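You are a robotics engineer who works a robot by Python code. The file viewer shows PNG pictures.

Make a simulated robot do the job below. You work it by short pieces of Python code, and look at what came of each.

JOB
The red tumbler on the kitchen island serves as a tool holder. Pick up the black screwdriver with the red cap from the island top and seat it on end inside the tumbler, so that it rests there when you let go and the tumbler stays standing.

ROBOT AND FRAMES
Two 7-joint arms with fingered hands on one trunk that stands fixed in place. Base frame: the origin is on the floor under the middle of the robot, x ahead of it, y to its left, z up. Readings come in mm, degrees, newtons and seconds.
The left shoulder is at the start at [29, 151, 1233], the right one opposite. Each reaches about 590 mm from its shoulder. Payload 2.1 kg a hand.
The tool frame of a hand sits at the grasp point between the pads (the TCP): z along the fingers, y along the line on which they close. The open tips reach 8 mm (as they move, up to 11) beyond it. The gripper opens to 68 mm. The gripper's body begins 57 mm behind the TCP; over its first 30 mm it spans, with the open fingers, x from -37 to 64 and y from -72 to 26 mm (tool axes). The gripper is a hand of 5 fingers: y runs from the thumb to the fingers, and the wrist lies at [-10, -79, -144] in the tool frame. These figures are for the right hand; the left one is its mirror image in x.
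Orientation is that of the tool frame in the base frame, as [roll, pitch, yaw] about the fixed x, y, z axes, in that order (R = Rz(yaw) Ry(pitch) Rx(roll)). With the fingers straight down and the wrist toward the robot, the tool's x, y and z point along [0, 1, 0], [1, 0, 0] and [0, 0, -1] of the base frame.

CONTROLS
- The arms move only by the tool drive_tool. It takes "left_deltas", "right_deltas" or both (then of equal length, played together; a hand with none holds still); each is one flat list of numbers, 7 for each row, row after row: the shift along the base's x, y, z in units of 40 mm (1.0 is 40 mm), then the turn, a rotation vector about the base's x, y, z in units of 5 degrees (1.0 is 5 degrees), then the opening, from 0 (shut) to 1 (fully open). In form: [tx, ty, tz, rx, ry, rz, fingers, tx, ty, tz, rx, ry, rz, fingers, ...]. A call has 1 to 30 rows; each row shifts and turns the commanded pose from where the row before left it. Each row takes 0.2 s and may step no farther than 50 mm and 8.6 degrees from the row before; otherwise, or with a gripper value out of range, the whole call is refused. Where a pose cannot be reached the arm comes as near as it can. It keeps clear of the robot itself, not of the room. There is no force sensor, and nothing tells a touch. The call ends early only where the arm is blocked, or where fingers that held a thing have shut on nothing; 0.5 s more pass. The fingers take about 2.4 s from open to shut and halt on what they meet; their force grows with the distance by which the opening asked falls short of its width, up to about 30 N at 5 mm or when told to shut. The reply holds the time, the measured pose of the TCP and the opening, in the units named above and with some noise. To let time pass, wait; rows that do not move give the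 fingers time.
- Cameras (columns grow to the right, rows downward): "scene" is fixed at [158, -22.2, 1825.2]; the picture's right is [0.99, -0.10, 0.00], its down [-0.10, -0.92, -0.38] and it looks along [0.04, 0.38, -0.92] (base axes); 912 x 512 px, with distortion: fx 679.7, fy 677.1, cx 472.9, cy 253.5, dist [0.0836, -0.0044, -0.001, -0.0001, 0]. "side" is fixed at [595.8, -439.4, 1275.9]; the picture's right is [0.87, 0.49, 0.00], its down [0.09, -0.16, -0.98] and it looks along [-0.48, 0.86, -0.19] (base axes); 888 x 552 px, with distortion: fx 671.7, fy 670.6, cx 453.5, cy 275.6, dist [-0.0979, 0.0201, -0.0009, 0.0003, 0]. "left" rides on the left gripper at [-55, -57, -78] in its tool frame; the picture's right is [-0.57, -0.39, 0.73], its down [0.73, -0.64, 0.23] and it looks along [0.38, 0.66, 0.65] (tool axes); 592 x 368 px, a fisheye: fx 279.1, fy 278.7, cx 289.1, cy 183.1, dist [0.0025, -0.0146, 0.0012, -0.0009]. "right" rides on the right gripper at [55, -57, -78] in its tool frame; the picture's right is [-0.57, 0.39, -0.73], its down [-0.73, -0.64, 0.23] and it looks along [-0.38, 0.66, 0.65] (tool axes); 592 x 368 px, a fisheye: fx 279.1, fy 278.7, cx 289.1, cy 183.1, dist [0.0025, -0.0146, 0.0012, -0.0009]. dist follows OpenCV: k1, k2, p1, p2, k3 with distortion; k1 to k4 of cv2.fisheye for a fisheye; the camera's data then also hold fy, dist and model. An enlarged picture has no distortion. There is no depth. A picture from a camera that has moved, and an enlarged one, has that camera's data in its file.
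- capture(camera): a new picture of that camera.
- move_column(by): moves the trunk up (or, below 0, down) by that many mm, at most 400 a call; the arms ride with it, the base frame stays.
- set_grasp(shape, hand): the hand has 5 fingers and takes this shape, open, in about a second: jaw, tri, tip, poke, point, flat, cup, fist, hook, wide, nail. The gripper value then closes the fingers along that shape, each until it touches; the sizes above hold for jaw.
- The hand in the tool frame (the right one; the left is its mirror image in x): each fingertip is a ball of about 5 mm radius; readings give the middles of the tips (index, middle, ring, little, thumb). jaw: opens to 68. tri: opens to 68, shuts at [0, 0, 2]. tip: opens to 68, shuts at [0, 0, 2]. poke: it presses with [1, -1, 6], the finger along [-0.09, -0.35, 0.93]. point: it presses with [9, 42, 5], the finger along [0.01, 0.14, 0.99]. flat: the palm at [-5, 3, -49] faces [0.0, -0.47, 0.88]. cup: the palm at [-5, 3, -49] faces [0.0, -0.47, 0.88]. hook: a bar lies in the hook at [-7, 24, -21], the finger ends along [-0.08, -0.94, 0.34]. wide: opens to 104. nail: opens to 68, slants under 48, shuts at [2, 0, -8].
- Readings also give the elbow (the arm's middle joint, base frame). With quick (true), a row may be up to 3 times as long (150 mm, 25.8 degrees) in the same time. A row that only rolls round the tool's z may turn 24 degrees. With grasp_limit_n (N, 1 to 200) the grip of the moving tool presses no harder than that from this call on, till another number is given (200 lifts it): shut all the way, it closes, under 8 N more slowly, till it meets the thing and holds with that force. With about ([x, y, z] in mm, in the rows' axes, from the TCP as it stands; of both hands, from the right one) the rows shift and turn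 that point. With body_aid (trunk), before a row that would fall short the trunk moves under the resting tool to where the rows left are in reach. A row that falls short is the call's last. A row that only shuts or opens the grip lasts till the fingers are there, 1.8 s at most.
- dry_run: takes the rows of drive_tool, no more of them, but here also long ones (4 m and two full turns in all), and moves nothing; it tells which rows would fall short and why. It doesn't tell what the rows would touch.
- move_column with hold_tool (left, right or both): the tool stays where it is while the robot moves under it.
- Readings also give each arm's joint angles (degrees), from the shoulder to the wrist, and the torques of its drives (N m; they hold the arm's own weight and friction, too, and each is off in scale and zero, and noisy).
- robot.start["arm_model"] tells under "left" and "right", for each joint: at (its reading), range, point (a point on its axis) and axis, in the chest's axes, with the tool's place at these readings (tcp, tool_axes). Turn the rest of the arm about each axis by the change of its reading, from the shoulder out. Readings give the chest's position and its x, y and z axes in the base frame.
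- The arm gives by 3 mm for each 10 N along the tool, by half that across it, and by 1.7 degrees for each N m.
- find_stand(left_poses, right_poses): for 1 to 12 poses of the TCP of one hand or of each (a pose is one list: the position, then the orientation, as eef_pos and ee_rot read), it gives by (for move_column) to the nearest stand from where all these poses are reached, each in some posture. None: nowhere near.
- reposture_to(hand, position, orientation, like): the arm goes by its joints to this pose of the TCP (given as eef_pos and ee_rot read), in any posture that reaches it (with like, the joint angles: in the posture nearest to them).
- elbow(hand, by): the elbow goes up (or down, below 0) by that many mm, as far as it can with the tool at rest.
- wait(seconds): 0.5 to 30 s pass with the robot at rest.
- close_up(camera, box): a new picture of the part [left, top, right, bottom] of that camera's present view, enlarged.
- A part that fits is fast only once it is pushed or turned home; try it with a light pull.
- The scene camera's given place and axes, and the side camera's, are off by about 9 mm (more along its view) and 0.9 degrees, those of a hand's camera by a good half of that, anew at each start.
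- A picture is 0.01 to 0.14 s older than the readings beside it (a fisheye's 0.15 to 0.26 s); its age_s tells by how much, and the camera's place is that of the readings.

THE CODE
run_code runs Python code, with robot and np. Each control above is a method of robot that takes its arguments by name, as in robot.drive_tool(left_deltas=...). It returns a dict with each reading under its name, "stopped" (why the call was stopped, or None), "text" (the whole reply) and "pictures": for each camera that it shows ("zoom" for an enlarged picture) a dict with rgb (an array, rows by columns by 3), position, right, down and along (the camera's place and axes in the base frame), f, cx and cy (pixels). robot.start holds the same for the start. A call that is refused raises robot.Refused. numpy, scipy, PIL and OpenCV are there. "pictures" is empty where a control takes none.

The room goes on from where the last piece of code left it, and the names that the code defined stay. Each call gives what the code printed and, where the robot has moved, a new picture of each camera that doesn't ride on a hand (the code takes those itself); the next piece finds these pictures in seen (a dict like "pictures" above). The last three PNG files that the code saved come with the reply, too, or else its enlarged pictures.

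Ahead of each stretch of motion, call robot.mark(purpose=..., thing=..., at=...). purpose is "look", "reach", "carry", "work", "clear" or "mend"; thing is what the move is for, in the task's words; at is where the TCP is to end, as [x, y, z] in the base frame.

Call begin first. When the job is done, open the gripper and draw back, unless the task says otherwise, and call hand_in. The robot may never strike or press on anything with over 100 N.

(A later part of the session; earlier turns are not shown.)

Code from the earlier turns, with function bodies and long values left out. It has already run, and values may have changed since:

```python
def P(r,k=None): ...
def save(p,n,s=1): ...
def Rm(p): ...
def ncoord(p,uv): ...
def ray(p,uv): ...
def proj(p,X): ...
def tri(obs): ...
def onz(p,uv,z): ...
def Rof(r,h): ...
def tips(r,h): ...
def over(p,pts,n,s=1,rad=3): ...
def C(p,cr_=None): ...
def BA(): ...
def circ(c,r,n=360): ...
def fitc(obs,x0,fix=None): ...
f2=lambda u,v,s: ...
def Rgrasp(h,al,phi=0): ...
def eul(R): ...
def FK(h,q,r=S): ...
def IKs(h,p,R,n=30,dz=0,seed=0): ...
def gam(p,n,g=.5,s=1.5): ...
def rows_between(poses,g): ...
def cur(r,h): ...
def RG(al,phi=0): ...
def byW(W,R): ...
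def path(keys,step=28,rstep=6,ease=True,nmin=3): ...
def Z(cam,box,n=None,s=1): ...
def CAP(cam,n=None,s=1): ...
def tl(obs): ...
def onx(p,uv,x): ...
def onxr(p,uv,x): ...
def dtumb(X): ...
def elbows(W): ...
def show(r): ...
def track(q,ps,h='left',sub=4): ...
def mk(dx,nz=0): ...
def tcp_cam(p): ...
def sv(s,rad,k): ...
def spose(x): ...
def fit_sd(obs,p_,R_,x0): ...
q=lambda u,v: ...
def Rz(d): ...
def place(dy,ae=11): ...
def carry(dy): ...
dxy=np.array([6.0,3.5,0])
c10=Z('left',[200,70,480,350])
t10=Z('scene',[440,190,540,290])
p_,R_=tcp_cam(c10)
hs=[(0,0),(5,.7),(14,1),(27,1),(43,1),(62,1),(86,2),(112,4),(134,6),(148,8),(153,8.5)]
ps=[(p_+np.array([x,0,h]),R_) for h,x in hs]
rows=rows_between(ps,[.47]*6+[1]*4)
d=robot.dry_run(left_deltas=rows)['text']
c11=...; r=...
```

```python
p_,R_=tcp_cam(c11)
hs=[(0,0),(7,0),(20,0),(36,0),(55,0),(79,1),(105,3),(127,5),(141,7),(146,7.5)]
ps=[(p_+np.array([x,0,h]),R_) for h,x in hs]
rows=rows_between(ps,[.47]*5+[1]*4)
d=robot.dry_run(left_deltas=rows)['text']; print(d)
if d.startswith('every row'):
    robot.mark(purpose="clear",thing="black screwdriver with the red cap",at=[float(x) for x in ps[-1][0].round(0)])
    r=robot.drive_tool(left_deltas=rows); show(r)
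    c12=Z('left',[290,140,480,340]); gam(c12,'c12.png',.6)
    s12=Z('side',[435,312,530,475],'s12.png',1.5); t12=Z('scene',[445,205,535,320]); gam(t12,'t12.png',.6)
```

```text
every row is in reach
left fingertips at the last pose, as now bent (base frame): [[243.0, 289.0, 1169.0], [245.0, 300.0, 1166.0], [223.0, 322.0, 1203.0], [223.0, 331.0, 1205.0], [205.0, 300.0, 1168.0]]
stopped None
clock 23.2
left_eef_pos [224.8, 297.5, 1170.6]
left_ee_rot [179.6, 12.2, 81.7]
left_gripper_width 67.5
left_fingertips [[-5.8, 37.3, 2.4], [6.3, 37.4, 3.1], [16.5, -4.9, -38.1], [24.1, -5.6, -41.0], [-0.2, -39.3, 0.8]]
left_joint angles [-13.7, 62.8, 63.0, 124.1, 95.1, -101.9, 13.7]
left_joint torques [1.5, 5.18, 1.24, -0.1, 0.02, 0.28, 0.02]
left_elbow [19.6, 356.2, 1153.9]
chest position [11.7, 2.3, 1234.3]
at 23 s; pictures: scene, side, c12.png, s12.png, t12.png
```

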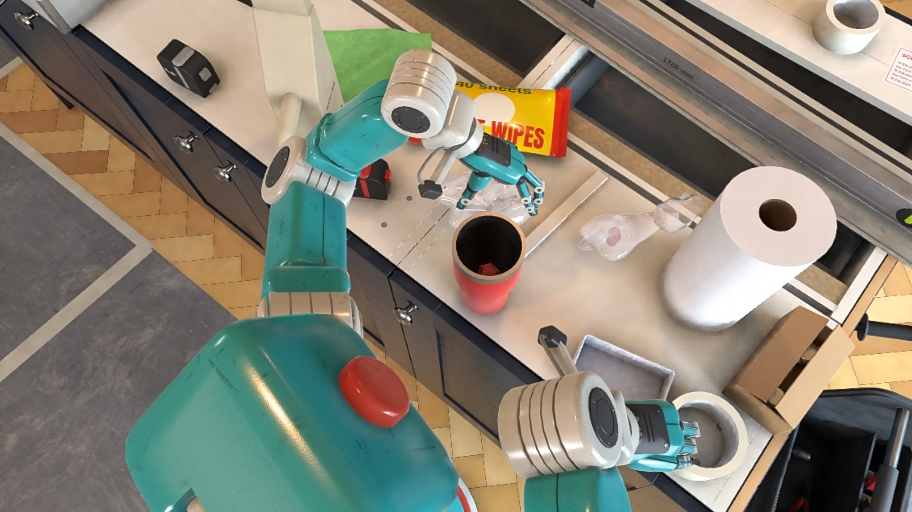

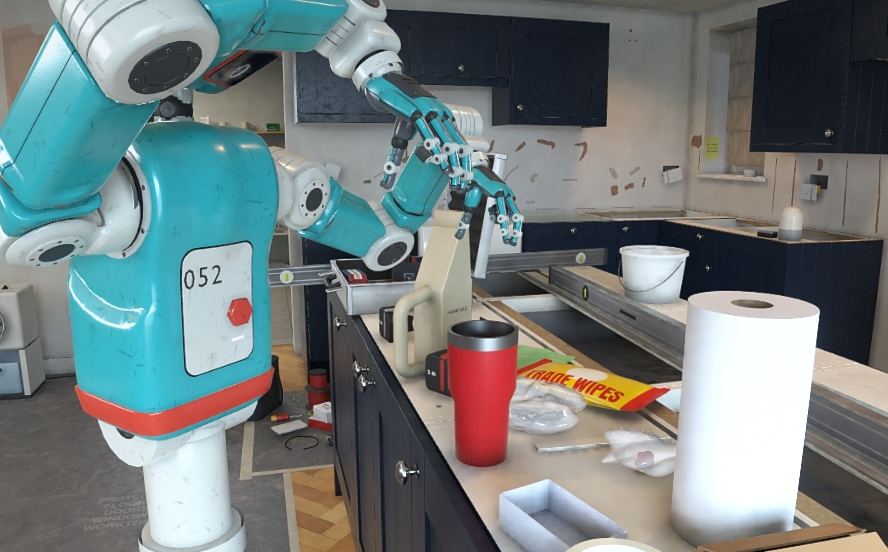

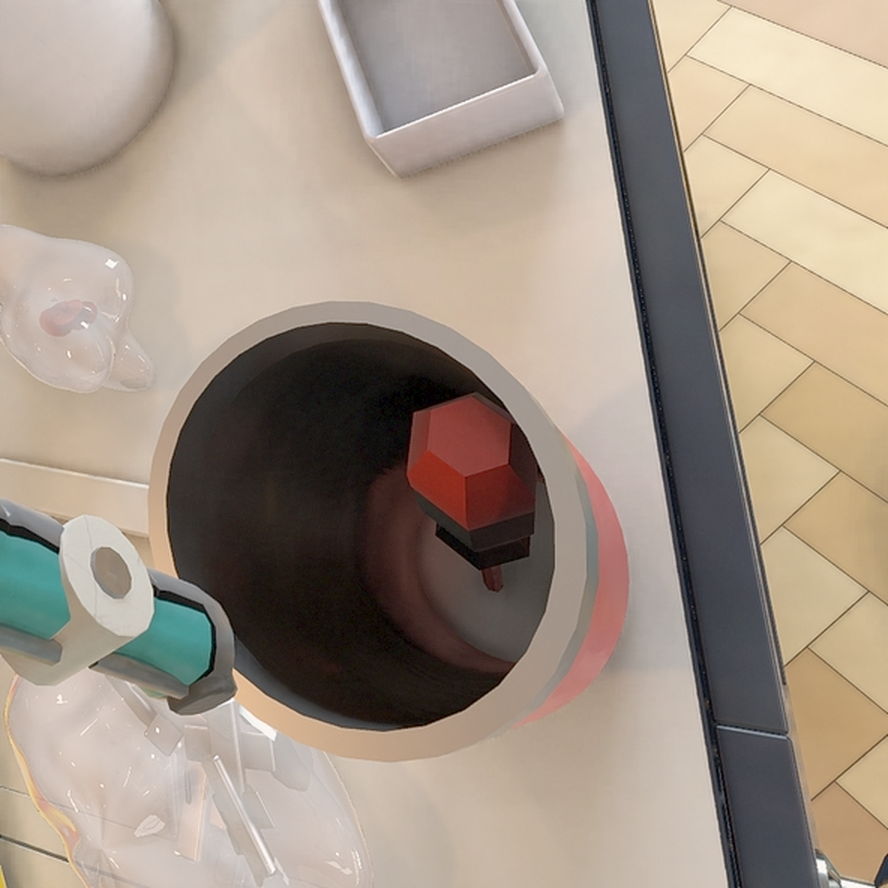

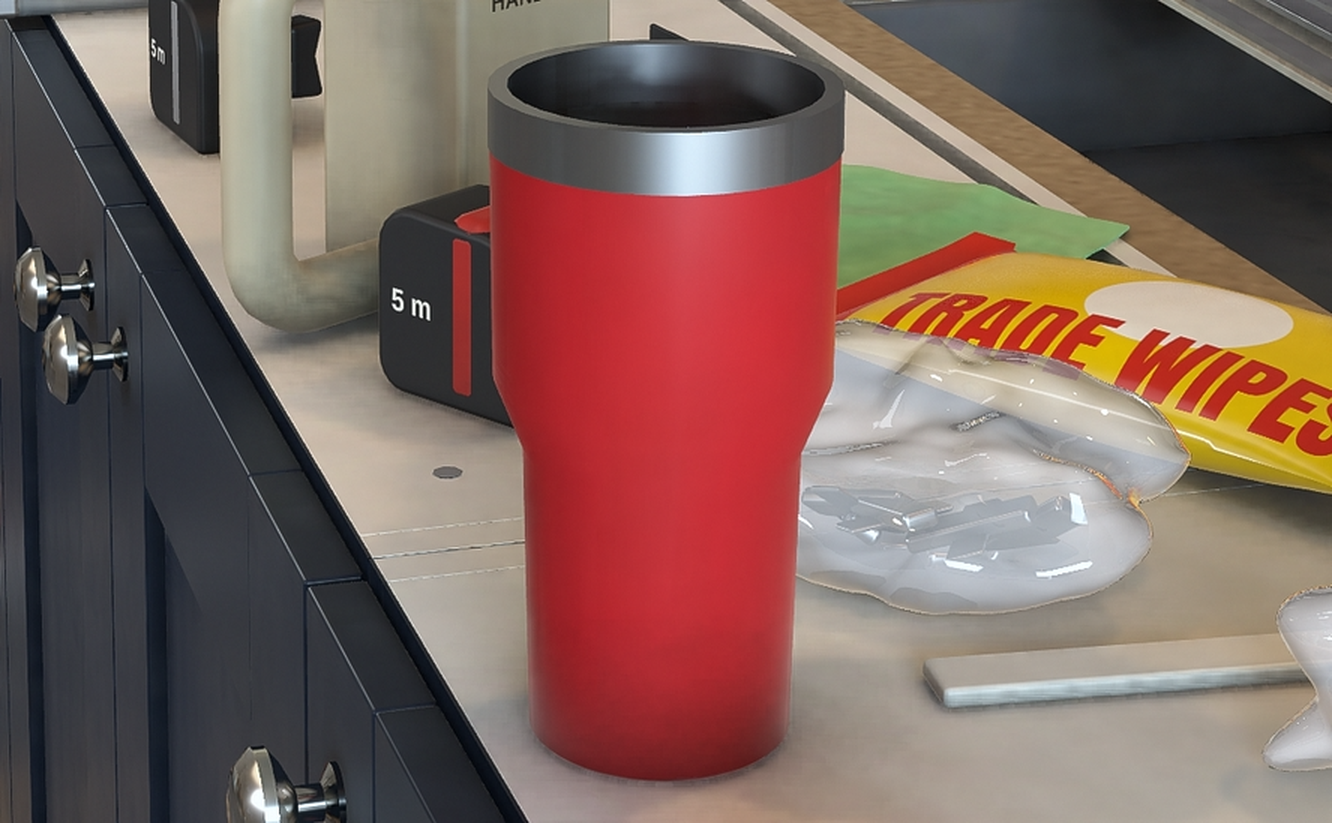

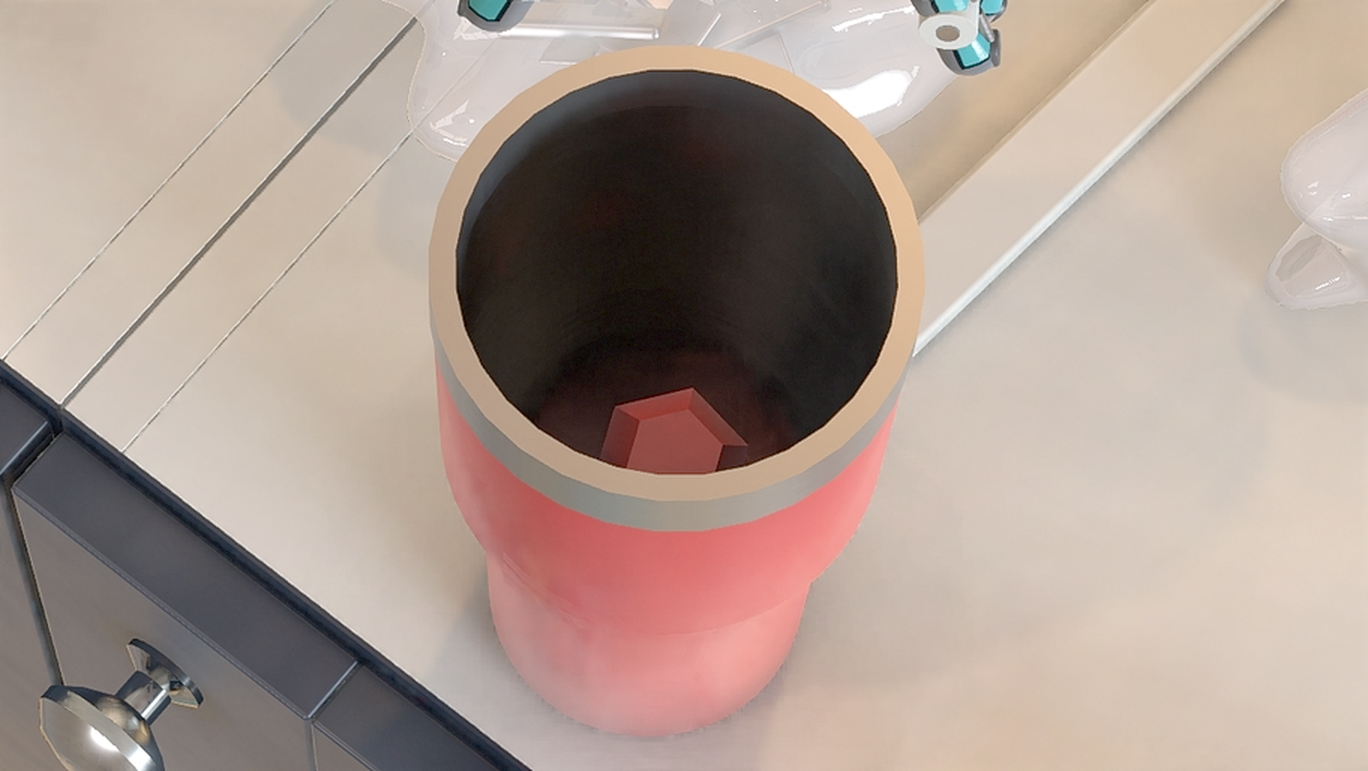

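```python
cap,e=tri([(C(c12),q(468,435)),(C(t12),q(675,457))]); tp=onz(C(c12),q(495,590),875)
v=cap-tp; print(cap,e,tp,np.linalg.norm(v),np.degrees(np.arccos(v[2]/np.linalg.norm(v))))
```

```text
[ 218.   275.9 1028.3] [0.1, 0.1] [217.  315.2 875. ] 158.26048148542955 14.383157958038604
at 23 s; pictures: none, as the robot has not moved
```

Request:
hand_in()

```text
Handed in.
```

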